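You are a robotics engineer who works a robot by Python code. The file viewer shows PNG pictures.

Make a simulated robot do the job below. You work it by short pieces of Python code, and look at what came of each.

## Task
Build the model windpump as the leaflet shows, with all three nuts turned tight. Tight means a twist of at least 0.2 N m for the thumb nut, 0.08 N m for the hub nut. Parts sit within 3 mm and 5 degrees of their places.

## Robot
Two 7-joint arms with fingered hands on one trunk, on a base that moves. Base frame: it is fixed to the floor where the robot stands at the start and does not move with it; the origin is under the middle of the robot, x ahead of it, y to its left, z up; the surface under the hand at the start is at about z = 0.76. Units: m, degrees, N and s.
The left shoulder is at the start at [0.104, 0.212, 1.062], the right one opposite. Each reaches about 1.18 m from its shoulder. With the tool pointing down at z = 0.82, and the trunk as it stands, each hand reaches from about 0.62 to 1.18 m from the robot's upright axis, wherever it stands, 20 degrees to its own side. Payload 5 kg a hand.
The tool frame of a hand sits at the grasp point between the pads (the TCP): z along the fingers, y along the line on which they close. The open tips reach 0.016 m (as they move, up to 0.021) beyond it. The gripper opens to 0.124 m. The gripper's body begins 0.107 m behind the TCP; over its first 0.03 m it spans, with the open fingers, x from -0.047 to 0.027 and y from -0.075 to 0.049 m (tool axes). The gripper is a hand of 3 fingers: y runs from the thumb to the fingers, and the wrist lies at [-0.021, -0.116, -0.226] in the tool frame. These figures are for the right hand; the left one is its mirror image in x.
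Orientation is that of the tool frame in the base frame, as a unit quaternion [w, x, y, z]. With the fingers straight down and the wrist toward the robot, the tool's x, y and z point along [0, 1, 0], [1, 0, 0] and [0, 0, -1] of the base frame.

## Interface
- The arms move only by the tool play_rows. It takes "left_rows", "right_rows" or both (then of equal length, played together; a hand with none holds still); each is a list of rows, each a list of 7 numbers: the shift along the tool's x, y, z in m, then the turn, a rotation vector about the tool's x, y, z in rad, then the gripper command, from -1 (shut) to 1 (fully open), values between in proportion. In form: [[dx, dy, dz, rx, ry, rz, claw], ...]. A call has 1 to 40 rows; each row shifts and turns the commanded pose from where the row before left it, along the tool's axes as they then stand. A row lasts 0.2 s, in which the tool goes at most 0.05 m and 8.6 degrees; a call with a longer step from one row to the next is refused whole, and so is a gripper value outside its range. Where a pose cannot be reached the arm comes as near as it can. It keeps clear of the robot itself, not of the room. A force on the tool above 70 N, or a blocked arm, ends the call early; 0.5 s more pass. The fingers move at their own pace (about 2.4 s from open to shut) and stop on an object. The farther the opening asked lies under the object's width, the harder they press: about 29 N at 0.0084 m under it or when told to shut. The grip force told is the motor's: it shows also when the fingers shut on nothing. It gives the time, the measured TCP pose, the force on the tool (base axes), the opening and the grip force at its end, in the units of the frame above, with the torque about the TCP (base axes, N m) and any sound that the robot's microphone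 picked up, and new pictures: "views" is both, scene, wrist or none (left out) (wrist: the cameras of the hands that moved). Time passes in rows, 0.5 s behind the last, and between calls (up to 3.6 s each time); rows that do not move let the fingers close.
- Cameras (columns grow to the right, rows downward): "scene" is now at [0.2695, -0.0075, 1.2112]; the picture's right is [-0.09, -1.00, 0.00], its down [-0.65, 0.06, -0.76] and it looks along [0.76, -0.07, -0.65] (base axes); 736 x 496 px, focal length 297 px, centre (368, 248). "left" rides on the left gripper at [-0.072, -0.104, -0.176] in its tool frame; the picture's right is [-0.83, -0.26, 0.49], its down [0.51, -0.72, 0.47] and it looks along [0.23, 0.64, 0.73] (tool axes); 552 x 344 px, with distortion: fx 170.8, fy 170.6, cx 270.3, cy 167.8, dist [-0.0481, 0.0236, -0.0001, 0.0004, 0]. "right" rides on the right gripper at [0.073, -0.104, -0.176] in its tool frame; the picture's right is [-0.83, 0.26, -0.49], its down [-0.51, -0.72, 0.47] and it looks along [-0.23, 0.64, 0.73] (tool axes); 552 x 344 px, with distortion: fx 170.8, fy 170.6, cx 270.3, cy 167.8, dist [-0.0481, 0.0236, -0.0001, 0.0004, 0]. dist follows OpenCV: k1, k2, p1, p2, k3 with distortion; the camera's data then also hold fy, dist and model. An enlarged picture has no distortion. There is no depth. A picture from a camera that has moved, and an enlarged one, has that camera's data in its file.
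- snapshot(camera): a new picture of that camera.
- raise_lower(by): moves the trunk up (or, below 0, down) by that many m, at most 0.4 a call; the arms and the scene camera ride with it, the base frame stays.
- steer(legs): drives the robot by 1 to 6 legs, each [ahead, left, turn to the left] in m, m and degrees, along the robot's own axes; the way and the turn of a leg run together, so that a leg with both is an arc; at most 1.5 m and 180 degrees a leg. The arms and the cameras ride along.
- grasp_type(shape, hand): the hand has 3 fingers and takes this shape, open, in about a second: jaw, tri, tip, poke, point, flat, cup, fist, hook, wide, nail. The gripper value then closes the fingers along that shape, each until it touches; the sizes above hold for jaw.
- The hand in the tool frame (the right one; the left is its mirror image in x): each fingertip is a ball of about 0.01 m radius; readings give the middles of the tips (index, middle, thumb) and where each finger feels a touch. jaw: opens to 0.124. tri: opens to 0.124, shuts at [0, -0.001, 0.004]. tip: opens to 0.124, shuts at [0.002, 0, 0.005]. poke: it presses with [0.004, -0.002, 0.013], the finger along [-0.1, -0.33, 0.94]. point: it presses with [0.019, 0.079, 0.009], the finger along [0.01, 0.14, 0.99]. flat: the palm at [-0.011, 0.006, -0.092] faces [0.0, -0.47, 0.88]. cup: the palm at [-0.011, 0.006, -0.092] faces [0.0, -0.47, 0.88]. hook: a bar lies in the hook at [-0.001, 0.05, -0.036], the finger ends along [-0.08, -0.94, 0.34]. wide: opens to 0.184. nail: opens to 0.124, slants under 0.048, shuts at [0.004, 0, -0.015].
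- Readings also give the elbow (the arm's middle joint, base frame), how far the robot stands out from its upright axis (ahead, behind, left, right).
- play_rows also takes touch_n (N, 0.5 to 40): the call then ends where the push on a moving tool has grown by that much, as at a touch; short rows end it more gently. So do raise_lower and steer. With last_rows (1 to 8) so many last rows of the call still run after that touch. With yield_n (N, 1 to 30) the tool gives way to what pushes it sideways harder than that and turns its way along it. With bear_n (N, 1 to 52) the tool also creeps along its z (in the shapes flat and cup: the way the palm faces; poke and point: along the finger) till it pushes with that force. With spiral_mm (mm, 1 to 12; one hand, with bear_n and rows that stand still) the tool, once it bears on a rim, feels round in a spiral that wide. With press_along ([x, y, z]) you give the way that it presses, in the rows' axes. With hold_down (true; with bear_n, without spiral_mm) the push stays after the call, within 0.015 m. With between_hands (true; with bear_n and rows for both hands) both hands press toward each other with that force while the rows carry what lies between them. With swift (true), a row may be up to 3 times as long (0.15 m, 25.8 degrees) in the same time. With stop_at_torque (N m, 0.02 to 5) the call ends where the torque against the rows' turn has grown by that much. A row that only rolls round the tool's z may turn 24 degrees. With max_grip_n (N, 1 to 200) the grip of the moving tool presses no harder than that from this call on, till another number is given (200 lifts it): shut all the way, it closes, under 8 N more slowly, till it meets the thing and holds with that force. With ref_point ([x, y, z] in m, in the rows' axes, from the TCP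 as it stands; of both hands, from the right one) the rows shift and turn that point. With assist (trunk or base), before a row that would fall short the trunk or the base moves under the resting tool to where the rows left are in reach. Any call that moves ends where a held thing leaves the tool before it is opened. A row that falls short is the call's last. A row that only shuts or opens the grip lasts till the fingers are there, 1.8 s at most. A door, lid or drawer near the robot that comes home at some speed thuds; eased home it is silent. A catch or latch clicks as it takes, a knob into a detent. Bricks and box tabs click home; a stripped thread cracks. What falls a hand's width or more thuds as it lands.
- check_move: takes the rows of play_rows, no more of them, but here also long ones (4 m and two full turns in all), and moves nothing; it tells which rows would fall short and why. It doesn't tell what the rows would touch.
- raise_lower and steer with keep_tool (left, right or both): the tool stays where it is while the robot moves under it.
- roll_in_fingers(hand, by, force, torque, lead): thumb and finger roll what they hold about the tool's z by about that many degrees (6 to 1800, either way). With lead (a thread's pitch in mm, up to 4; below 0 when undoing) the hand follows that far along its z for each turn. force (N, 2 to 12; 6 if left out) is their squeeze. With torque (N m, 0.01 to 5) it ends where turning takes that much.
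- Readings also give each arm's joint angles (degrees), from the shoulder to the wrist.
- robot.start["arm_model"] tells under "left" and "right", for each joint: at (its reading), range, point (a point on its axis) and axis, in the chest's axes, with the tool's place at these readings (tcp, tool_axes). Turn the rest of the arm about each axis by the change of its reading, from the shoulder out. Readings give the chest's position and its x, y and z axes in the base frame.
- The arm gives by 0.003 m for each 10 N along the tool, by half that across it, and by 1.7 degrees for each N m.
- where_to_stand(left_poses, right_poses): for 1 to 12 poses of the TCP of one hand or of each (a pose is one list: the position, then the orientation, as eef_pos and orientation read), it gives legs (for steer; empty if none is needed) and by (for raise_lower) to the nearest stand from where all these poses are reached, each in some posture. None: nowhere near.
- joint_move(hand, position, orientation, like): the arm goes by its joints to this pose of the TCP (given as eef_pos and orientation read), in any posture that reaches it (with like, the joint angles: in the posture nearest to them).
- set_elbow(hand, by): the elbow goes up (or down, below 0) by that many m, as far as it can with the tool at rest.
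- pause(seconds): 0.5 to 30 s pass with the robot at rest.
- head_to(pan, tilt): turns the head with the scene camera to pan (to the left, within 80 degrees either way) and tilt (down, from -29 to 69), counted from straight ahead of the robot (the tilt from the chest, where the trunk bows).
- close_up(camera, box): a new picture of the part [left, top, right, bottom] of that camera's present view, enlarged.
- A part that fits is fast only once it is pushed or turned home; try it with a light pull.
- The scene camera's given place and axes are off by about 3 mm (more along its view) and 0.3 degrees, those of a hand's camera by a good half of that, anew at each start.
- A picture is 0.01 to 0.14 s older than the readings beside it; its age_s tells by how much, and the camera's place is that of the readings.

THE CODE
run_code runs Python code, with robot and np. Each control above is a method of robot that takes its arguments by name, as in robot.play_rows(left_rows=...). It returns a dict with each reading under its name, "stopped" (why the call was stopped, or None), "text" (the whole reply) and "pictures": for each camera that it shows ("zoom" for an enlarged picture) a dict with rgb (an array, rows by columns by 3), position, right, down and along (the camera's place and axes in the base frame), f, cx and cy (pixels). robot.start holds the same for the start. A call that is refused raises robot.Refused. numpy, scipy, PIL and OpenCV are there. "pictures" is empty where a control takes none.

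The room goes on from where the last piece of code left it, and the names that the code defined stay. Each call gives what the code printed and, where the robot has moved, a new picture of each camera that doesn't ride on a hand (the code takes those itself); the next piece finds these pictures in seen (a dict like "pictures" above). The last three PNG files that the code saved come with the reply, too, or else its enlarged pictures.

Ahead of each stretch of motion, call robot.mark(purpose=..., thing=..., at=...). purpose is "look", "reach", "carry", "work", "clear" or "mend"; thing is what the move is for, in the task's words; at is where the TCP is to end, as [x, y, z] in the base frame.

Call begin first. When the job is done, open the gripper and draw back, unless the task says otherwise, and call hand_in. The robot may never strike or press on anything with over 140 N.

Request:
begin()

```text
The code runs in /workdir/runs/start0.
t: 0.0
left_eef_pos: [0.6415, 0.3803, 1.0786]
left_orientation: [0.0, 0.707, 0.707, 0.0]
left_force: [0.1, -0.7, 0.2]
left_torque: [-0.02, 0.01, 0.02]
left_opening: 0.1238
left_grasp_force: 0.0
left_shape: jaw
left_fingertips: [[-0.0087, 0.0713, 0.0037], [0.0162, 0.0715, 0.0045], [0.0, -0.0716, 0.0013]]
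left_joint angles: [96.4, 57.0, -12.5, 120.2, 68.2, -115.1, 35.4]
left_elbow: [0.3532, 0.6069, 0.9551]
right_eef_pos: [0.6299, -0.0935, 0.9839]
right_orientation: [0.0, 0.707, 0.707, 0.0]
right_force: [0.6, -0.1, 0.7]
right_torque: [0.01, -0.01, -0.01]
right_opening: 0.1235
right_grasp_force: 0.1
right_shape: jaw
right_fingertips: [[0.0093, 0.0713, 0.0037], [-0.0155, 0.0721, 0.0048], [-0.0004, -0.073, 0.0014]]
right_joint angles: [111.1, 38.6, -48.9, 131.2, 59.4, -115.2, 70.7]
right_elbow: [0.4882, -0.4896, 0.9771]
trunk travel left (down, up): [-0.25, 0.313]
robot x, y, heading: [-0.0005, 0.0006, 0.2]
stands out: [0.737, 0.3, 0.706, 0.582]
chest position: [0.0873, 0.0005, 1.0734]
chest axes: [[0.7946, 0.0, -0.6072], [0.0, 1.0, 0.0], [0.6072, 0.0, 0.7946]]
head pan, tilt: [-5.1, 40.6]
at 0 s; pictures: scene
```

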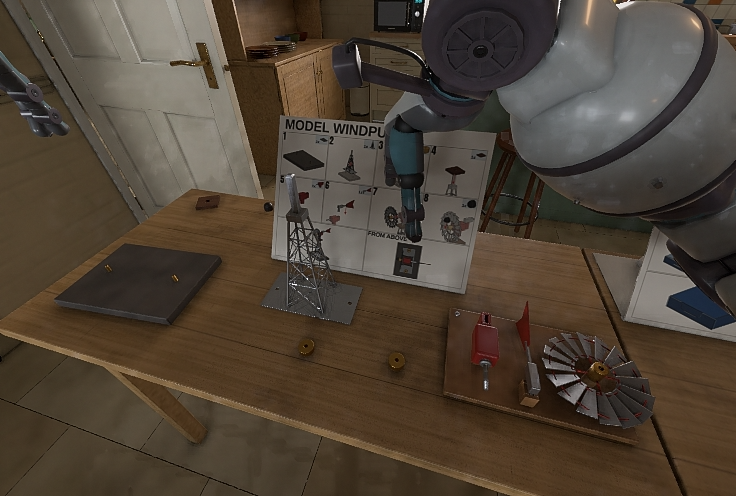

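```python
print(robot.start.keys())
print(robot.start['arm_model'])
for k,v in robot.start['pictures'].items():
    print(k,{a:b for a,b in v.items() if a!='rgb'})
from PIL import Image
def save(p,name):
    Image.fromarray(p['rgb']).save(name)
r=robot.close_up(camera='scene',box=[265,105,505,300]); save(r['pictures']['zoom'],'a.png')
print({a:b for a,b in r['pictures']['zoom'].items() if a!='rgb'}, r['pictures']['zoom']['rgb'].shape)
r=robot.snapshot(camera='right'); save(r['pictures']['right'],'b.png')
r=robot.snapshot(camera='left'); save(r['pictures']['left'],'c.png')
```

```text
dict_keys(['stopped', 'text', 't', 'left_eef_pos', 'left_orientation', 'left_force', 'left_torque', 'left_opening', 'left_grasp_force', 'left_shape', 'left_fingertips', 'left_joint angles', 'left_elbow', 'right_eef_pos', 'right_orientation', 'right_force', 'right_torque', 'right_opening', 'right_grasp_force', 'right_shape', 'right_fingertips', 'right_joint angles', 'right_elbow', 'trunk travel left (down, up)', 'robot x, y, heading', 'stands out', 'chest position', 'chest axes', 'head pan, tilt', 'pictures', 'arm_model'])
{'left': {'at': [96.39, 57.03, -12.54, 120.17, 68.16, -115.09, 35.36], 'range': [[-66.0, 170.0], [-23.0, 147.0], [-147.0, 147.0], [2.0, 144.0], [-164.0, 164.0], [-115.0, 115.0], [-172.0, 172.0]], 'point': [[0.02, 0.1279, 0.0], [0.02, 0.2117, 0.0], [0.0976, 0.3321, 0.0087], [0.2813, 0.6089, 0.0645], [0.2698, 0.5588, 0.201], [0.207, 0.4015, 0.4489], [0.26, 0.4015, 0.4341]], 'axis': [[0.0, -1.0, 0.0], [-0.1113, 0.0, 0.9938], [-0.5408, -0.839, -0.0606], [0.8381, -0.5312, -0.1246], [0.2092, 0.5238, -0.8258], [-0.156, -0.8158, -0.5569], [-0.963, 0.0, 0.2697]], 'slides': [False, False, False, False, False, False, False], 'tcp': [0.4359, 0.3801, 0.34], 'tool_axes': [[-0.0001, 1.0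, -0.0004], [0.7949, 0.0003, 0.6068], [0.6068, -0.0003, -0.7949]]}, 'right': {'at': [111.09, 38.56, -48.93, 131.19, 59.38, -115.16, 70.68], 'range': [[-66.0, 170.0], [-23.0, 147.0], [-147.0, 147.0], [2.0, 144.0], [-164.0, 164.0], [-115.0, 115.0], [-172.0, 172.0]], 'point': [[0.02, -0.128, 0.0], [0.02, -0.2117, 0.0], [0.1247, -0.3012, 0.0404], [0.3763, -0.4887, 0.1627], [0.3544, -0.3709, 0.2458], [0.2557, -0.1145, 0.3669], [0.3087, -0.1145, 0.352]], 'axis': [[0.0, -1.0, 0.0], [0.3599, 0.0, -0.933], [0.7296, -0.6233, 0.2814], [-0.6534, -0.5138, 0.556], [-0.3285, 0.8541, 0.4032], [0.2542, -0.3312, 0.9087], [0.963, -0.0002, -0.2695]], 'slides': [False, False, False, False, False, False, False], 'tcp': [0.4846, -0.0932, 0.2579], 'tool_axes': [[0.0004, 1.0, 0.0004], [0.7948, -0.0005, 0.6069], [0.6069, 0.0001, -0.7948]]}}
scene {'position': array([ 0.2695, -0.0075,  1.2112]), 'right': array([-0.0896, -0.996 ,  0.    ]), 'down': array([-0.6484,  0.0583, -0.7591]), 'along': array([ 0.756, -0.068, -0.651]), 'f': 296.9, 'cx': 368.0, 'cy': 248.0, 'age_s': 0.029}
right {'position': array([ 0.527 , -0.0211,  1.1615]), 'right': array([ 0.2628, -0.8296,  0.4928]), 'down': array([-0.7224, -0.5077, -0.4694]), 'along': array([ 0.6395, -0.2325, -0.7327]), 'f': 170.8, 'cx': 270.3, 'cy': 167.8, 'fy': 170.6, 'dist': array([-0.0481,  0.0236, -0.0001,  0.0004,  0.    ]), 'model': 'radial', 'age_s': 0.043}
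left {'position': array([0.5369, 0.309 , 1.2553]), 'right': array([-0.2615, -0.8303, -0.492 ]), 'down': array([-0.7212,  0.5068, -0.4722]), 'along': array([ 0.6416,  0.2313, -0.7313]), 'f': 170.8, 'cx': 270.3, 'cy': 167.8, 'fy': 170.6, 'dist': array([-0.0481,  0.0236, -0.0001,  0.0004,  0.    ]), 'model': 'radial', 'age_s': 0.052}
{'position': array([ 0.2695, -0.0075,  1.2112]), 'right': array([-0.0896, -0.996 ,  0.    ]), 'down': array([-0.6484,  0.0583, -0.7591]), 'along': array([ 0.756, -0.068, -0.651]), 'f': 755.3, 'cx': 324.8, 'cy': 363.7, 'age_s': 0.029} (496, 736, 3)
at 0 s; pictures: a.png, b.png, c.png
```

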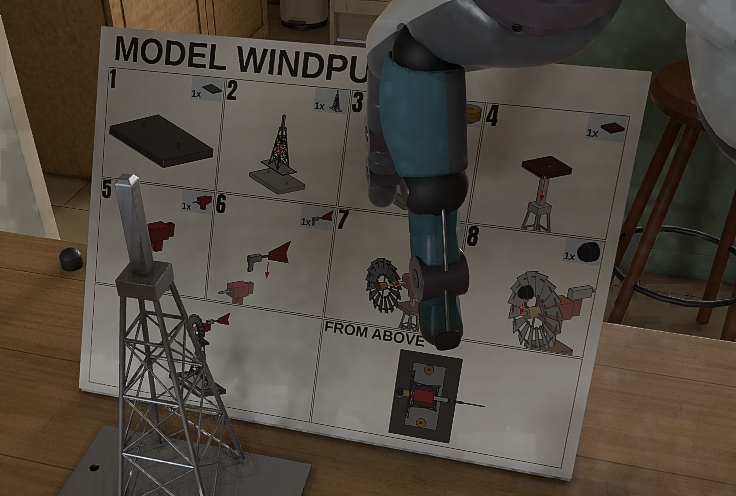

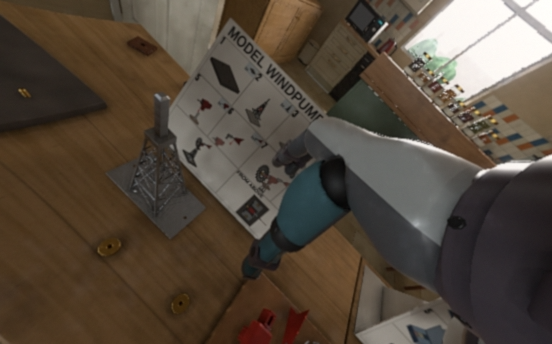

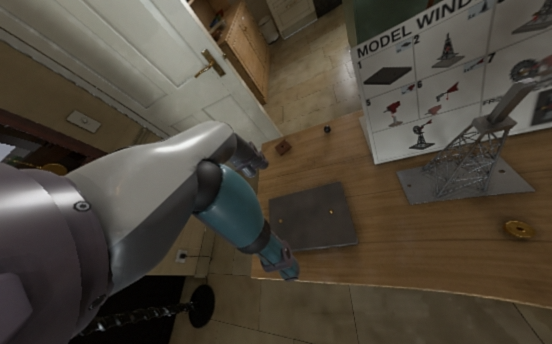

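```python
def zoom(cam,box,name):
    r=robot.close_up(camera=cam,box=box); p=r['pictures']['zoom']; save(p,name); return p
zoom('scene',[278,125,378,192],'a.png')
zoom('scene',[275,175,375,242],'b.png')
zoom('scene',[275,215,375,282],'c.png')
```

```text
at 0 s; pictures: a.png, b.png, c.png
```

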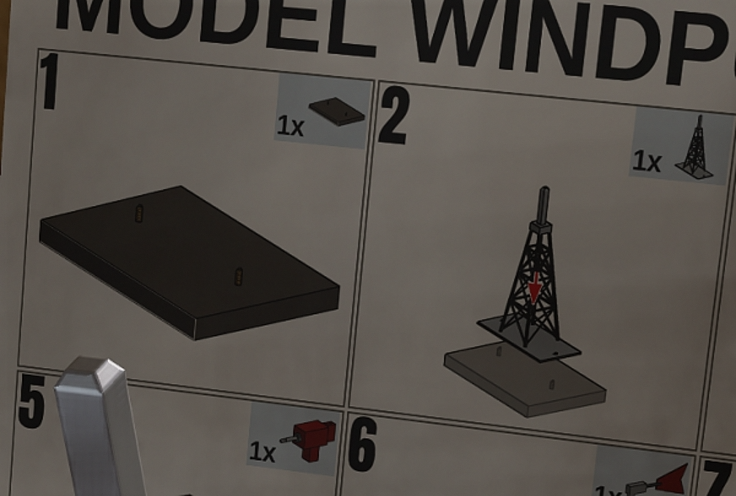

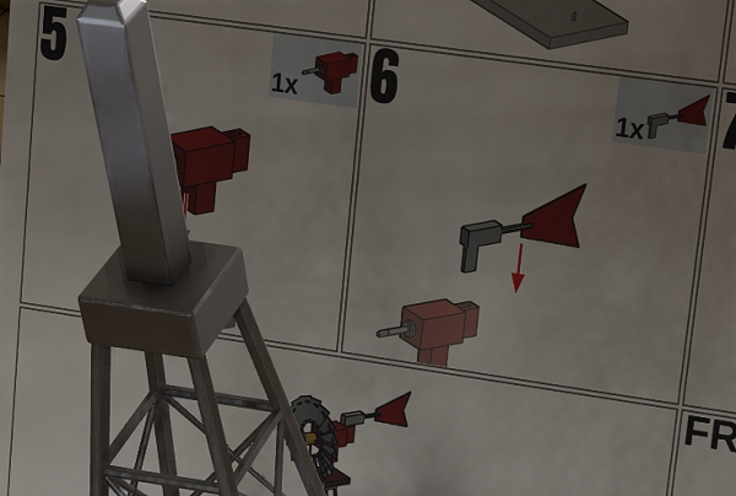

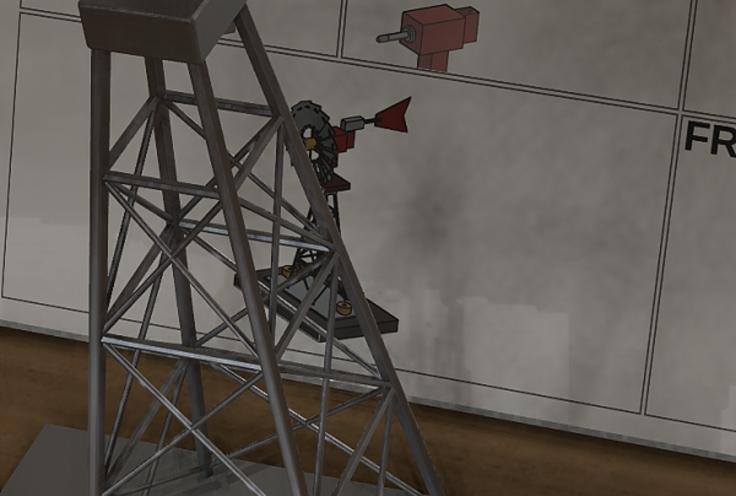

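```python
zoom('scene',[390,135,495,205],'a.png')
zoom('scene',[365,180,485,255],'b.png')
zoom('scene',[362,225,462,290],'c.png')
```

```text
at 0 s; pictures: a.png, b.png, c.png
```

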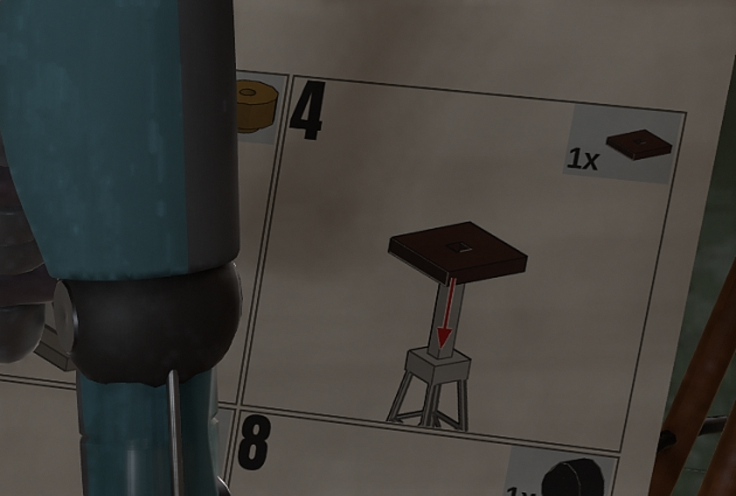

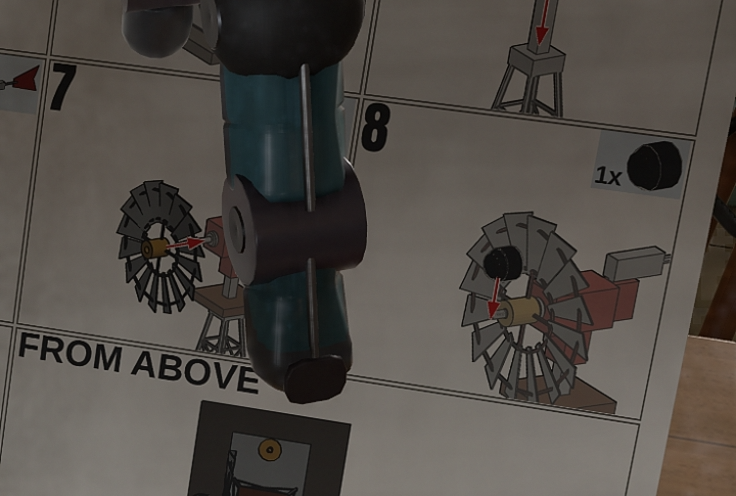

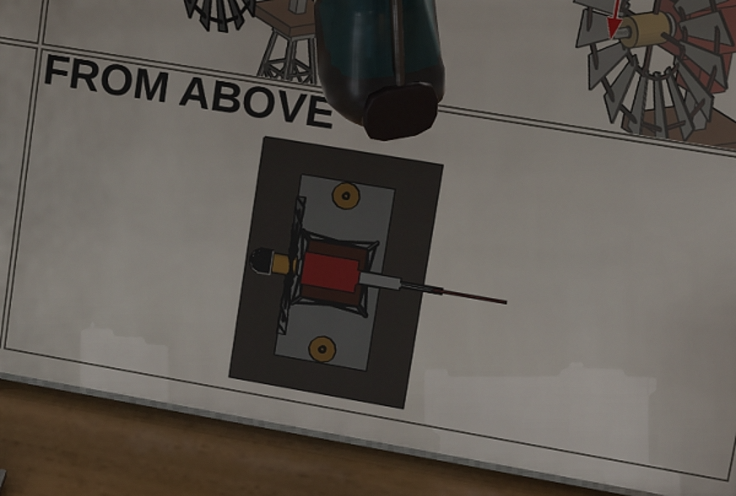

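```python
zoom('scene',[45,225,235,345],'a.png')
zoom('scene',[235,165,435,375],'b.png')
zoom('scene',[435,290,665,450],'c.png')
```

```text
at 0 s; pictures: a.png, b.png, c.png
```

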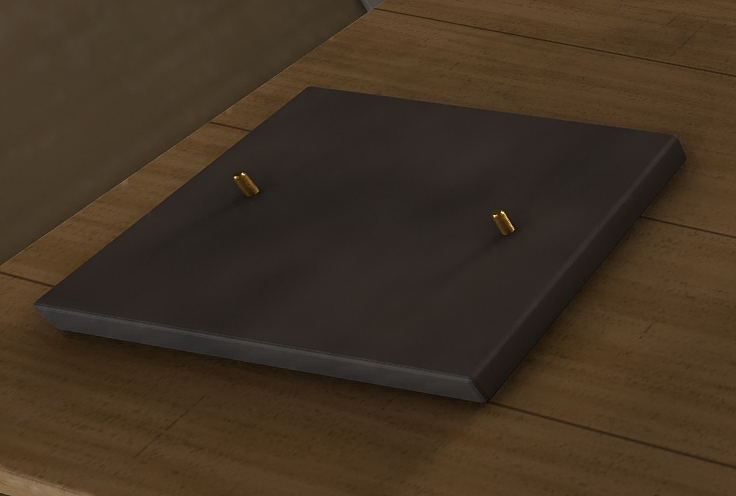

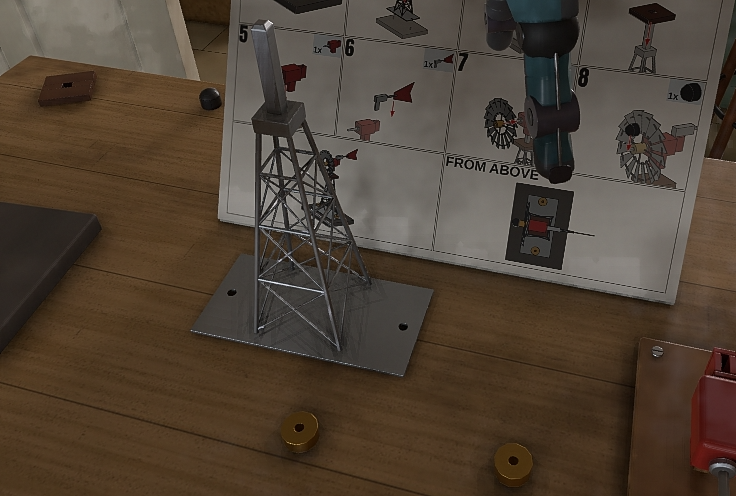

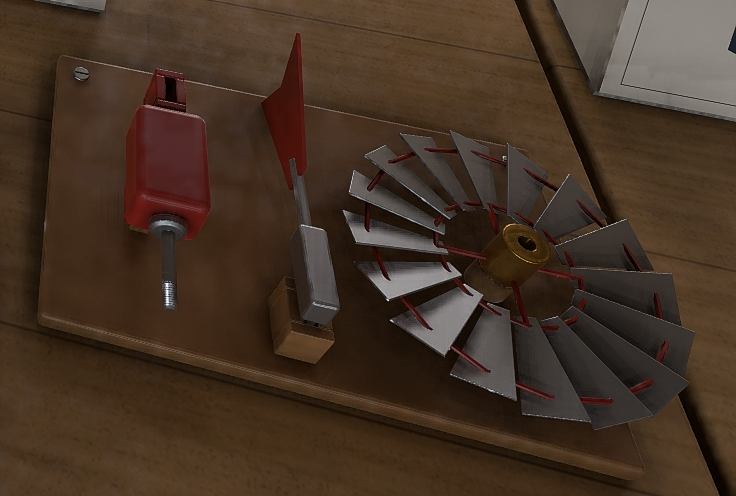

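```python
zoom('scene',[180,175,290,235],'a.png')
zoom('right',[240,70,340,170],'b.png')
zoom('left',[470,0,552,100],'c.png')
```

```text
at 0 s; pictures: a.png, b.png, c.png
```

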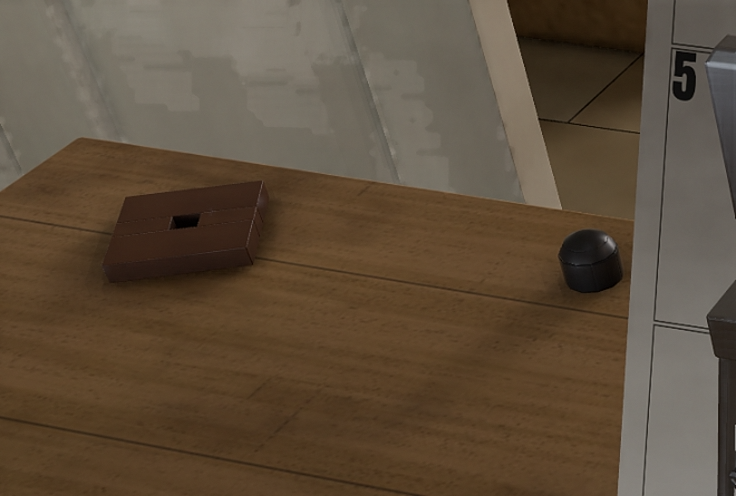

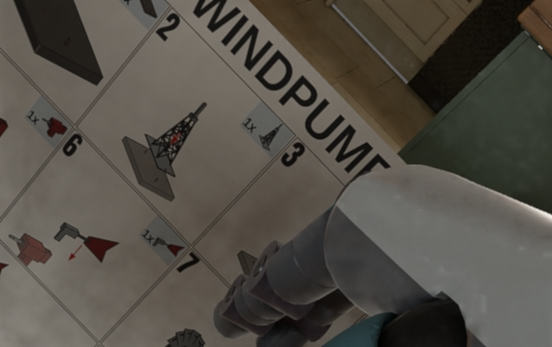

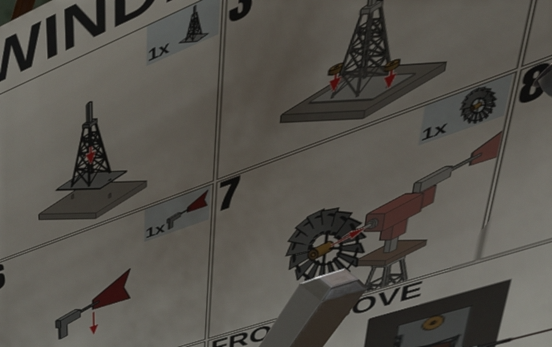

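```python
import cv2, pickle
from scipy.spatial.transform import Rotation as Rot
from PIL import ImageDraw
np.set_printoptions(precision=4,suppress=True,linewidth=150)
def ray(p,u,v):
    x=(u-p['cx'])/p['f']; y=(v-p['cy'])/p.get('fy',p['f'])
    if 'dist' in p and p['dist'] is not None:
        K=np.array([[p['f'],0,p['cx']],[0,p.get('fy',p['f']),p['cy']],[0,0,1]])
        x,y=cv2.undistortPoints(np.array([[[u,v]]],float),K,np.array(p['dist']))[0,0]
    d=np.array(p['along'])+x*np.array(p['right'])+y*np.array(p['down'])
    return np.array(p['position']),d/np.linalg.norm(d)
def onz(p,u,v,z):
    o,d=ray(p,u,v); return o+d*(z-o[2])/d[2]
def proj(p,X):
    X=np.atleast_2d(X)-np.array(p['position'])
    c=np.stack([X@p['right'],X@p['down'],X@p['along']],1)
    x=c[:,0]/c[:,2]; y=c[:,1]/c[:,2]
    if 'dist' in p and p['dist'] is not None:
        k1,k2,p1,p2,k3=p['dist']; r2=x*x+y*y; s=1+k1*r2+k2*r2*r2+k3*r2**3
        x,y=x*s+2*p1*x*y+p2*(r2+2*x*x), y*s+p1*(r2+2*y*y)+2*p2*x*y
    return np.stack([p['cx']+p['f']*x,p['cy']+p.get('fy',p['f'])*y],1).squeeze()
def tri(*obs):
    A=np.zeros((3,3)); b=np.zeros(3); rs=[]
    for p,u,v in obs:
        o,d=ray(p,u,v); M=np.eye(3)-np.outer(d,d); A+=M; b+=M@o; rs.append((o,M))
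    X=np.linalg.solve(A,b)
    return X,[round(float(np.linalg.norm(M@(X-o)))*1000,1) for o,M in rs]
def enh(rgb,g=0.6):
    return (255*(rgb/255.)**g).clip(0,255).astype(np.uint8)
def save(p,name,g=0.65,pts=None,grid=False):
    im=Image.fromarray(enh(p['rgb'],g)); d=ImageDraw.Draw(im)
    if pts is not None:
        for q in np.atleast_2d(proj(p,np.array(pts))):
            d.line([q[0]-4,q[1],q[0]+4,q[1]],fill=(0,255,0)); d.line([q[0],q[1]-4,q[0],q[1]+4],fill=(0,255,0))
    im.save(name)
def zoom(cam,box,name,**k):
    r=robot.close_up(camera=cam,box=[float(b) for b in box]); p=r['pictures']['zoom']; save(p,name,**k); return p
S0=robot.start['pictures']['scene'];L0=robot.start['pictures']['left'];R0=robot.start['pictures']['right']
zs_t=zoom('scene',[255,265,375,335],'a.png')
zl_t=zoom('left',[390,130,545,225],'b.png')
zr_t=zoom('right',[95,140,235,245],'c.png')
```

```text
at 0 s; pictures: a.png, b.png, c.png
```

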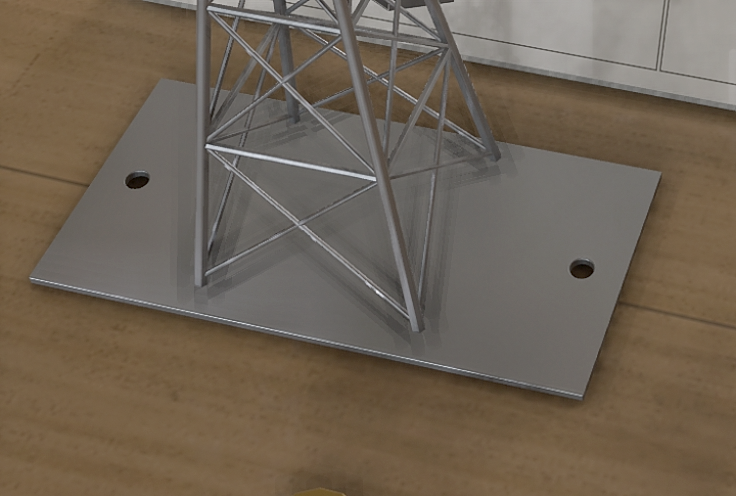

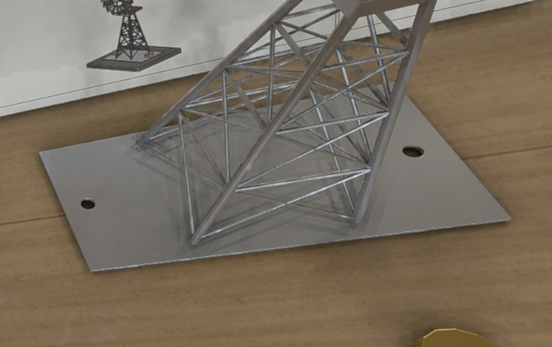

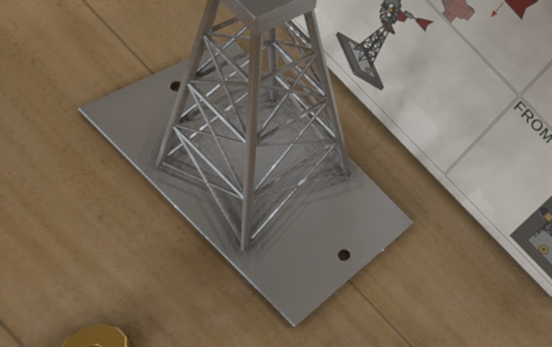

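```python
print('holeL',tri((zs_t,137,180),(zl_t,88,204),(zr_t,176,86)))
print('holeR',tri((zs_t,582,268),(zl_t,413,152),(zr_t,344,255)))
print('nearL',tri((zs_t,30,278),(zl_t,91,270),(zr_t,79,108)))
print('nearR',tri((zs_t,584,395),(zl_t,512,219),(zr_t,294,324)))
print('farR',tri((zs_t,661,172),(zr_t,413,222)))
print('farL',tri((zs_t,162,79),(zl_t,39,152)))
for n,(u,v) in dict(nl=(200,285),nr=(417,329),fr=(496,157),fl=(294,121)).items(): print(n,onz(zs_t,u,v,0.763))
zs_p=zoom('scene',[262,168,342,228],'a.png')
zl_p=zoom('left',[470,65,552,140],'b.png')
zr_p=zoom('right',[125,85,200,150],'c.png')
```

```text
holeL (array([0.6823, 0.139 , 0.759 ]), [2.1, 2.0, 0.8])
holeR (array([ 0.6324, -0.0059,  0.7588]), [2.4, 2.4, 2.1])
nearL (array([0.6444, 0.1665, 0.7589]), [2.0, 1.9, 0.8])
nearR (array([ 0.5853, -0.0039,  0.7596]), [1.9, 2.3, 1.3])
farR (array([ 0.6693, -0.0341,  0.763 ]), [1.2, 1.2])
farL (array([0.7295, 0.1375, 0.7588]), [1.9, 1.9])
nl [0.636 0.112 0.763]
nr [0.6133 0.045  0.763 ]
fr [0.6808 0.0208 0.763 ]
fl [0.7032 0.0884 0.763 ]
at 0 s; pictures: a.png, b.png, c.png
```

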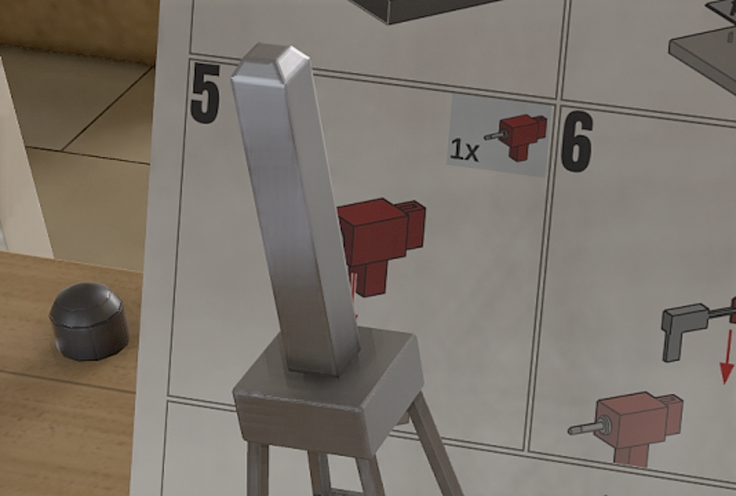

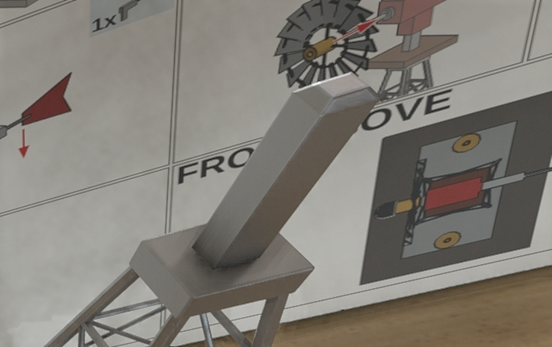

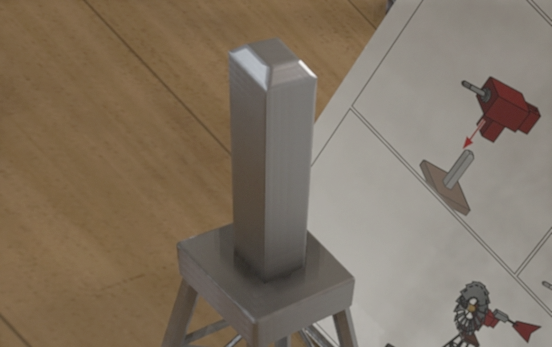

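```python
print('top',tri((zs_p,272,53),(zl_p,338,86),(zr_p,272,52)))
print('cNL',tri((zs_p,235,391),(zl_p,192,298),(zr_p,178,243)))
print('cNR',tri((zs_p,361,409),(zl_p,313,268),(zr_p,255,319)))
print('cFR',tri((zs_p,417,335),(zr_p,354,279)))
print('cFL',tri((zl_p,141,241),(zs_p,285,322)))
print('capbottomNR',tri((zs_p,369,456),(zr_p,256,347)))
print('postNR',tri((zs_p,336,376),(zr_p,268,281)))
print('postNL',tri((zs_p,288,369),(zl_p,214,267),(zr_p,236,253)))
print('postFR',tri((zs_p,358,349),(zr_p,304,266)))
zs_b=zoom('scene',[50,235,230,330],'a.png')
zl_b=zoom('left',[260,172,370,257],'b.png')
zr_b=zoom('right',[0,20,140,140],'c.png')
```

```text
top (array([0.6578, 0.067 , 1.0192]), [1.2, 1.8, 1.0])
cNL (array([0.6497, 0.083 , 0.9564]), [1.5, 2.1, 0.6])
cNR (array([0.6416, 0.0593, 0.9569]), [1.2, 1.9, 0.8])
cFR (array([0.665 , 0.05  , 0.9581]), [0.3, 0.3])
cFL (array([0.6724, 0.0761, 0.957 ]), [0.8, 0.8])
capbottomNR (array([0.6411, 0.0583, 0.9479]), [0.6, 0.6])
postNR (array([0.6527, 0.0636, 0.9579]), [0.7, 0.7])
postNL (array([0.6544, 0.073 , 0.9577]), [1.1, 1.6, 0.8])
postFR (array([0.6612, 0.0604, 0.958 ]), [0.6, 0.6])
at 0 s; pictures: a.png, b.png, c.png
```

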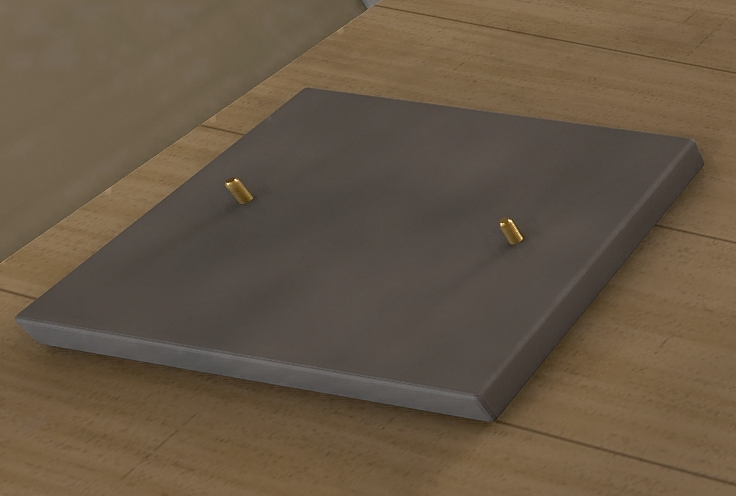

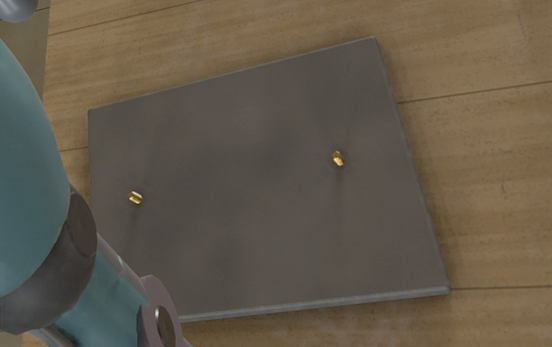

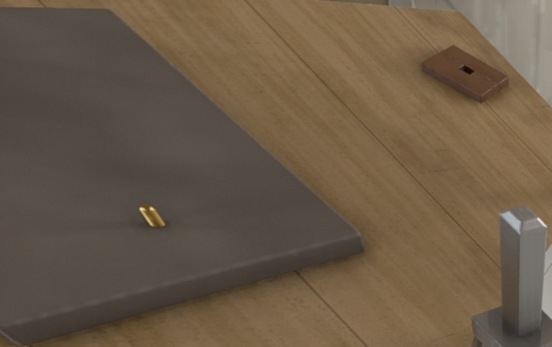

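```python
print('studR top',tri((zs_b,505,220),(zl_b,337,154),(zr_b,146,208)))
print('studR bot',tri((zs_b,516,241),(zl_b,340,162),(zr_b,158,224)))
print('studL top',tri((zs_b,231,181),(zl_b,131,195)))
print('studL bot',tri((zs_b,246,200),(zl_b,139,201)))
print('FR',tri((zs_b,693,140),(zl_b,375,37),(zr_b,358,235)))
print('NR',tri((zs_b,478,398),(zl_b,449,287)))
print('FL',tri((zs_b,305,88),(zl_b,88,110),(zr_b,108,9)))
print('NL',onz(zs_b,16,319,0.775))
print('FRb',tri((zs_b,704,164),(zr_b,364,251)))
zs_n=zoom('scene',[290,320,420,385],'a.png')
zr_n=zoom('right',[85,225,205,325],'b.png')
zl_n=zoom('left',[268,115,348,165],'c.png')
```

```text
studR top (array([0.7037, 0.3353, 0.793 ]), [2.7, 2.1, 1.0])
studR bot (array([0.7042, 0.3368, 0.7779]), [3.0, 2.8, 0.3])
studL top (array([0.7458, 0.4835, 0.7914]), [3.0, 3.0])
studL bot (array([0.7446, 0.4831, 0.7788]), [3.6, 3.6])
FR (array([0.773 , 0.2723, 0.7769]), [2.4, 2.0, 0.6])
NR (array([0.6118, 0.3171, 0.7774]), [2.5, 2.5])
FL (array([0.8375, 0.5026, 0.7772]), [3.3, 2.5, 0.8])
NL [0.68   0.5468 0.775 ]
FRb (array([0.7699, 0.2682, 0.7647]), [0.0, 0.0])
at 0 s; pictures: a.png, b.png, c.png
```

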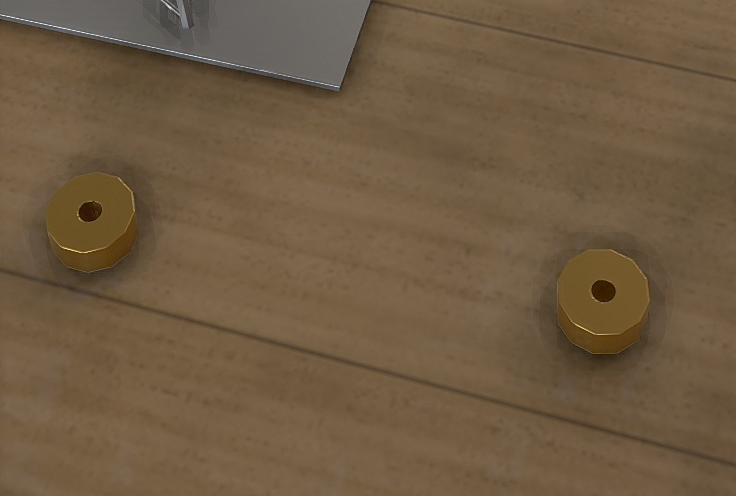

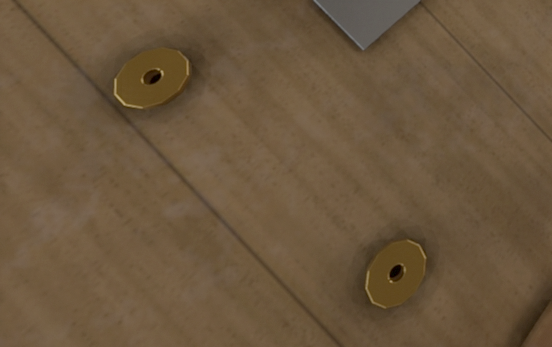

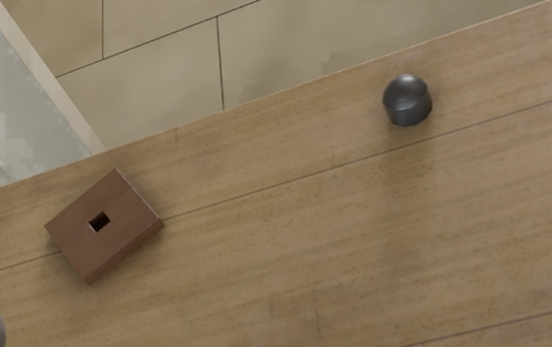

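```python
zs_q=zoom('scene',[185,180,285,225],'a.png')
zl_m=zoom('left',[490,210,545,250],'b.png')
zs_h=zoom('scene',[455,295,560,415],'c.png')
print('nut1',tri((zs_n,90,211),(zr_n,152,77)))
print('nut2',tri((zs_n,603,291),(zr_n,396,272)))
```

```text
nut1 (array([0.5387, 0.068 , 0.778 ]), [1.2, 1.2])
nut2 (array([ 0.5018, -0.0746,  0.778 ]), [1.7, 1.7])
at 0 s; pictures: a.png, b.png, c.png
```

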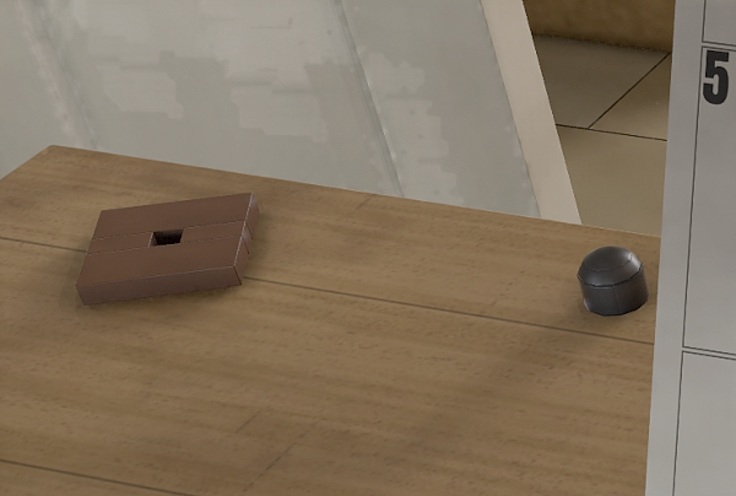

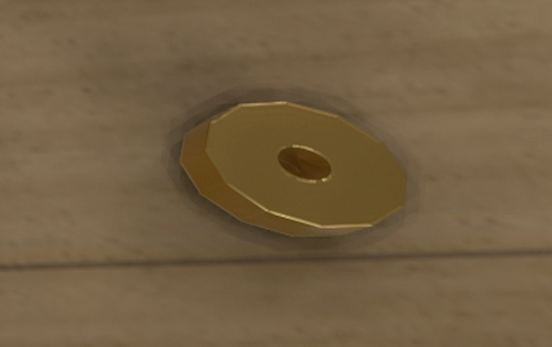

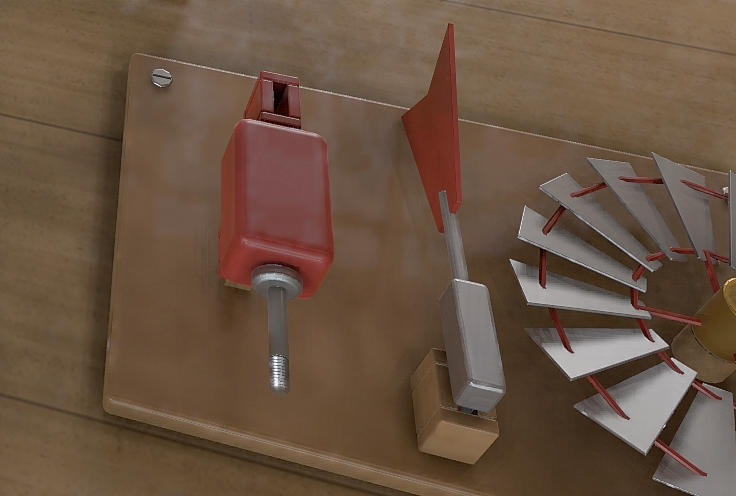

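```python
print('nut1',tri((zs_n,90,211),(zr_n,152,77),(zl_m,304,163)))
for uv in [(47,215),(135,205),(90,253),(92,172)]: print(onz(zs_n,*uv,0.778))
print('plat hole',tri((zs_q,167,238),(zl_n,99,222),(zr_b,467,69)))
print('plat c1',tri((zs_q,251,193),(zl_n,117,169)))
print('plat c2',tri((zs_q,236,266),(zl_n,162,221),(zr_b,482,95)))
print('plat c3',tri((zs_q,77,287),(zl_n,88,280),(zr_b,422,64)))
print('plat c4',tri((zs_q,101,211),(zl_n,45,228),(zr_b,453,45)))
print('hub nut top',tri((zs_q,610,255),(zl_n,406,88)))
print('hub nut base ',onz(zs_q,582,300,0.76),onz(zs_q,648,298,0.76),onz(zs_q,616,315,0.76))
zr_h=zoom('right',[215,285,335,344],'a.png')
zs_w=zoom('scene',[535,320,665,435],'b.png')
zs_leaf=zoom('scene',[255,100,520,310],'c.png')
```

```text
nut1 (array([0.5399, 0.0699, 0.7721]), [2.4, 2.1, 2.1])
[0.5388 0.0813 0.778 ]
[0.5398 0.0565 0.778 ]
[0.5258 0.0683 0.778 ]
[0.5517 0.0695 0.778 ]
plat hole (array([1.0346, 0.3842, 0.7623]), [2.7, 2.5, 1.7])
plat c1 (array([1.0663, 0.3604, 0.761 ]), [2.3, 2.3])
plat c2 (array([1.0093, 0.3505, 0.7631]), [2.7, 4.1, 2.4])
plat c3 (array([0.9986, 0.4043, 0.7635]), [2.4, 3.0, 1.1])
plat c4 (array([1.0558, 0.4157, 0.7626]), [2.9, 3.1, 1.3])
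hub nut top (array([0.9856, 0.2043, 0.7735]), [2.5, 2.5])
hub nut base  [0.9807 0.2154 0.76  ] [0.9799 0.191  0.76  ] [0.9694 0.2011 0.76  ]
at 0 s; pictures: a.png, b.png, c.png
```

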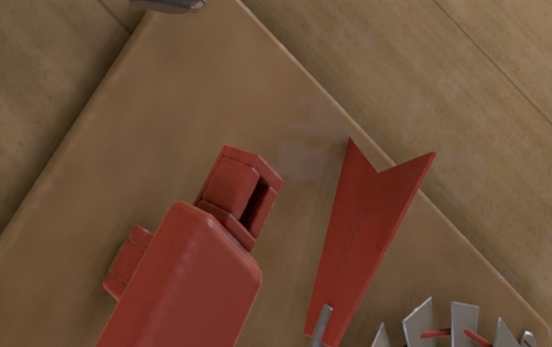

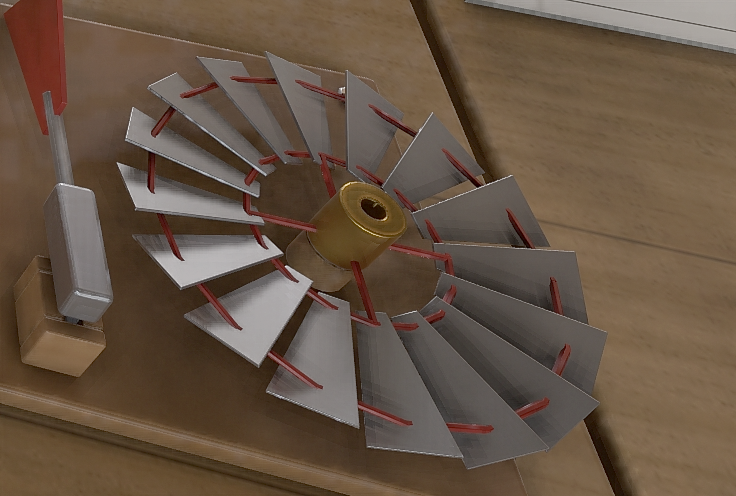

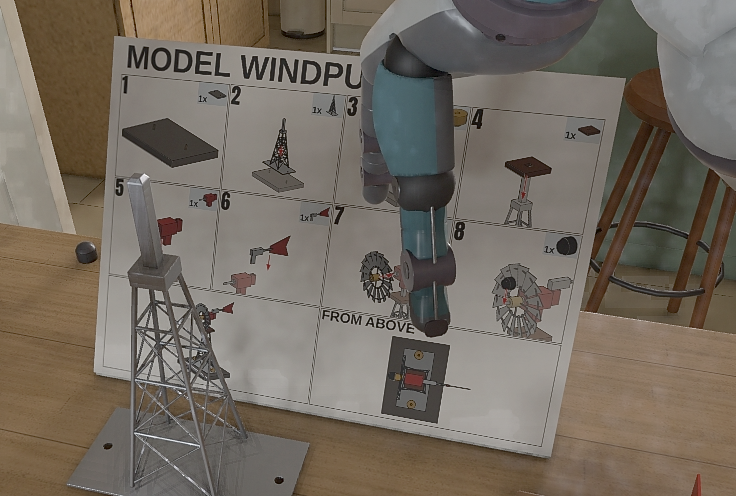

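```python
print('lamp base',onz(L0,203,305,0.0),'wall foot',onz(L0,238,205,0),onz(L0,190,290,0),onz(L0,150,335,0))
print('table corners',onz(S0,0,332,0.758),onz(S0,191,190,0.758),onz(S0,510,494,0.758),onz(S0,590,249,0.758))
zl_leaf=zoom('left',[340,0,552,180],'a.png')
zl_room=zoom('left',[60,170,330,344],'b.png')
print('leaf bottom',onz(zs_leaf,95,375,0.758),onz(zs_leaf,550,457,0.758))
print('leaf topL',tri((zs_leaf,114,37),(R0,230,18)))
def Rdown(psi,tilt=0):
    p=np.radians(psi); y=np.array([np.cos(p),np.sin(p),0]); z=np.array([0,0,-1.]); x=np.cross(y,z)
    return np.stack([x,y,z],1)@Rot.from_rotvec([-np.radians(tilt),0,0]).as_matrix()
def q_of(R):
    q=Rot.from_matrix(R).as_quat(); return [float(q[3]),float(q[0]),float(q[1]),float(q[2])]
def R_of(q): return Rot.from_quat([q[1],q[2],q[3],q[0]]).as_matrix()
def P(p,R): return [float(a) for a in p]+q_of(R)
print(Rdown(0,90))
Lp=[P([0.658,0.067,0.98],Rdown(-19)),P([0.725,0.41,1.04],Rdown(-16)),P([0.54,0.07,0.775],Rdown(-16)),P([0.745,0.483,0.80],Rdown(-16)),P([1.033,0.383,0.77],Rdown(-10)),P([0.985,0.204,0.775],Rdown(-16)),P([0.66,0.43,1.05],Rdown(-16,90))]
Rp=[P([0.50,-0.075,0.775],Rdown(-16)),P([0.704,0.336,0.80],Rdown(-16)),P([0.49,-0.21,0.84],Rdown(-16)),P([0.725,0.41,1.12],Rdown(-16)),P([0.45,-0.38,0.83],Rdown(-16)),P([0.66,0.43,1.05],Rdown(-16,90))]
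print(robot.where_to_stand(left_poses=Lp))
print(robot.where_to_stand(right_poses=Rp))
print(robot.where_to_stand(left_poses=Lp,right_poses=Rp))
```

```text
lamp base [0.745 1.65  0.   ] wall foot [1.4401 1.1557 0.    ] [0.893  1.8069 0.    ] [0.6974 2.2812 0.    ]
table corners [0.6273 0.6118 0.758 ] [1.1134 0.4562 0.758 ] [ 0.3318 -0.1831  0.758 ] [ 0.7458 -0.5709  0.758 ]
leaf bottom [0.7781 0.1637 0.758 ] [ 0.6402 -0.2337  0.758 ]
leaf topL (array([0.9209, 0.1152, 1.0223]), [1.1, 1.1])
[[ 0.  0.  1.]
 [ 1.  0.  0.]
 [ 0.  1. -0.]]
{'stopped': None, 'text': 'legs: [[0.075, 0.075, 0.0]]\nby: 0.1', 'legs': [[0.075, 0.075, 0.0]], 'by': 0.1, 'pictures': {}}
{'stopped': None, 'text': 'legs: [[0.0, 0.15, 0.0]]\nby: 0.2', 'legs': [[0.0, 0.15, 0.0]], 'by': 0.2, 'pictures': {}}
{'stopped': None, 'text': 'legs: [[0.075, 0.15, 0.0], [0.0, 0.0, -15.0]]\nby: 0.2', 'legs': [[0.075, 0.15, 0.0], [0.0, 0.0, -15.0]], 'by': 0.2, 'pictures': {}}
at 0 s; pictures: scene, a.png, b.png
```

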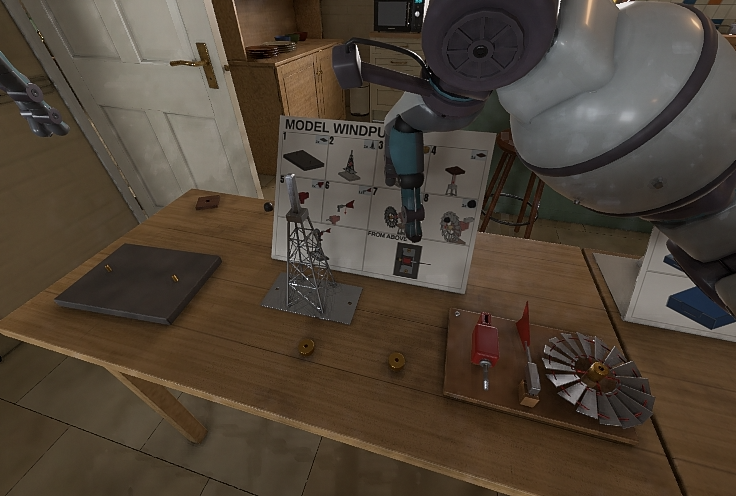

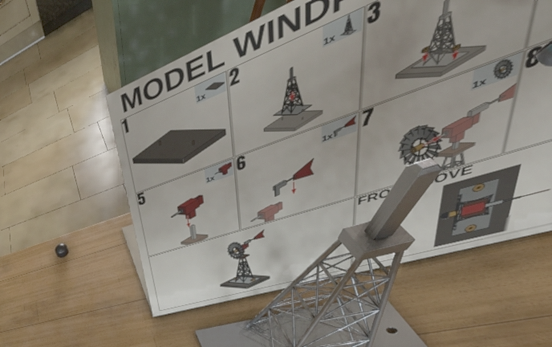

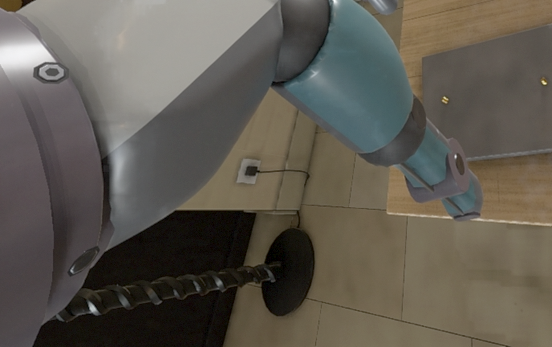

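```python
from scipy.optimize import least_squares
AM=robot.start['arm_model']
def rotm(a,t):
    K=np.array([[0,-a[2],a[1]],[a[2],0,-a[0]],[-a[1],a[0],0]]); return np.eye(3)+np.sin(t)*K+(1-np.cos(t))*K@K
_A={h:dict(at=np.array(AM[h]['at']),ax=[np.array(a)/np.linalg.norm(a) for a in AM[h]['axis']],pt=np.array(AM[h]['point']),tcp=np.array(AM[h]['tcp']),R=np.array(AM[h]['tool_axes']).T,rg=np.array(AM[h]['range'])) for h in AM}
def fk(h,q,full=False):
    m=_A[h]; R=np.eye(3); t=np.zeros(3); pts=[];axs=[]
    for i in range(7):
        pts.append(R@m['pt'][i]+t); axs.append(R@m['ax'][i])
        Ri=rotm(m['ax'][i],np.radians(q[i]-m['at'][i])); t=t+R@(m['pt'][i]-Ri@m['pt'][i]); R=R@Ri
    if full: return R@m['tcp']+t,R@m['R'],np.array(pts),np.array(axs)
    return R@m['tcp']+t,R@m['R']
def ik(h,p,R,chest,q0,iters=60,center=0.0):
    cp,cR=chest; pl=cR.T@(np.array(p)-cp); Rl=cR.T@R; q=np.array(q0,float); rg=_A[h]['rg']; mid=rg.mean(1); half=(rg[:,1]-rg[:,0])/2
    for it in range(iters):
        pp,RR,pts,axs=fk(h,q,True)
        e=np.r_[pl-pp,0.3*Rot.from_matrix(Rl@RR.T).as_rotvec()]
        J=np.vstack([np.cross(axs,pp-pts).T,0.3*axs.T])
        Ji=J.T@np.linalg.inv(J@J.T+1e-4*np.eye(6))
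        s=(q-mid)/half
        dq=Ji@e+(np.eye(7)-Ji@J)@(-center*s**5*(it<iters-8))
        n=np.abs(dq).max(); 
        if n>0.25: dq*=0.25/n
        q=np.clip(q+np.degrees(dq),rg[:,0],rg[:,1])
    pp,RR,pts,axs=fk(h,q,True)
    err=np.linalg.norm(pl-pp)+0.3*np.linalg.norm(Rot.from_matrix(Rl@RR.T).as_rotvec())
    return q,err,np.min(np.minimum(q-rg[:,0],rg[:,1]-q)),(cR@pts.T).T+cp
def chest_at(x,y,hd,cx,cz,pitch):
    Rz=Rot.from_euler('z',hd,degrees=True).as_matrix()
    return np.array([x,y,0])+Rz@np.array([cx,0,cz]),Rz@Rot.from_euler('y',pitch,degrees=True).as_matrix()
ch=(np.array(robot.start['chest position']),np.array(robot.start['chest axes']).T)
print(ch, chest_at(0,0,0,0.0873,1.0734,37.4))
for h in('left','right'):
    p,R,pts,_=fk(h,_A[h]['at'],True); print(ch[1]@p+ch[0]); print((ch[1]@pts.T).T+ch[0])
for st in [(0,0.15,-15),(-0.1,0.25,-16),(-0.1,0.35,-16),(-0.05,0.3,-10),(-0.2,0.3,-16)]:
    c=chest_at(*st,0.05,1.27,20); print(st)
    for h,PP in(('left',Lp),('right',Rp)):
        out=[]
        for a in PP:
            q,e,m,pts=ik(h,a[:3],R_of(a[3:]),c,_A[h]['at'],center=0.3); out.append((round(e,3),round(m)))
        print(h,out)
```

```text
(array([0.0873, 0.0005, 1.0734]), array([[ 0.7946,  0.    ,  0.6072],
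       [ 0.    ,  1.    ,  0.    ],
       [-0.6072,  0.    ,  0.7946]])) (array([0.0873, 0.    , 1.0734]), array([[ 0.7944,  0.    ,  0.6074],
       [ 0.    ,  1.    ,  0.    ],
       [-0.6074,  0.    ,  0.7944]]))
[0.6401 0.3806 1.0789]
[[0.1032 0.1284 1.0613]
 [0.1032 0.2122 1.0613]
 [0.1701 0.3326 1.0211]
 [0.35   0.6094 0.9538]
 [0.4237 0.5593 1.0693]
 [0.5244 0.402  1.3044]
 [0.5575 0.402  1.2605]]
[ 0.629  -0.0927  0.9841]
[[ 0.1032 -0.1275  1.0613]
 [ 0.1032 -0.2112  1.0613]
 [ 0.2109 -0.3007  1.0298]
 [ 0.4851 -0.4882  0.9742]
 [ 0.5182 -0.3704  1.0535]
 [ 0.5133 -0.114   1.2097]
 [ 0.5463 -0.114   1.1657]]
(0, 0.15, -15)
left [(np.float64(0.0), 19), (np.float64(0.0), 23), (np.float64(0.0), 15), (np.float64(0.0), 37), (np.float64(0.0), 53), (np.float64(0.0), 55), (np.float64(0.0), 20)]
right [(np.float64(0.0), 14), (np.float64(0.0), 14), (np.float64(0.0), 11), (np.float64(0.0), 4), (np.float64(0.0), 18), (np.float64(0.0), 3)]
(-0.1, 0.25, -16)
left [(np.float64(0.0), 35), (np.float64(0.0), 35), (np.float64(0.0), 30), (np.float64(0.0), 48), (np.float64(0.02), 3), (np.float64(0.0), 25), (np.float64(0.0), 27)]
right [(np.float64(0.0), 28), (np.float64(0.0), 18), (np.float64(0.0), 29), (np.float64(0.0), 10), (np.float64(0.0), 39), (np.float64(0.0), 10)]
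(-0.1, 0.35, -16)
left [(np.float64(0.0), 35), (np.float64(0.0), 36), (np.float64(0.0), 29), (np.float64(0.0), 46), (np.float64(0.03), 2), (np.float64(0.019), 4), (np.float64(0.0), 26)]
right [(np.float64(0.0), 32), (np.float64(0.0), 29), (np.float64(0.0), 36), (np.float64(0.0), 21), (np.float64(0.0), 51), (np.float64(0.0), 21)]
(-0.05, 0.3, -10)
left [(np.float64(0.0), 34), (np.float64(0.0), 31), (np.float64(0.0), 27), (np.float64(0.0), 42), (np.float64(0.0), 25), (np.float64(0.0), 31), (np.float64(0.0), 23)]
right [(np.float64(0.0), 21), (np.float64(0.0), 30), (np.float64(0.0), 23), (np.float64(0.0), 26), (np.float64(0.0), 37), (np.float64(0.0), 21)]
(-0.2, 0.3, -16)
left [(np.float64(0.0), 39), (np.float64(0.0), 42), (np.float64(0.0), 37), (np.float64(0.0), 56), (np.float64(0.155), 0), (np.float64(0.131), 0), (np.float64(0.0), 37)]
right [(np.float64(0.0), 44), (np.float64(0.0), 14), (np.float64(0.0), 46), (np.float64(0.0), 6), (np.float64(0.0), 57), (np.float64(0.0), 10)]
at 0 s; pictures: none, as the robot has not moved
```

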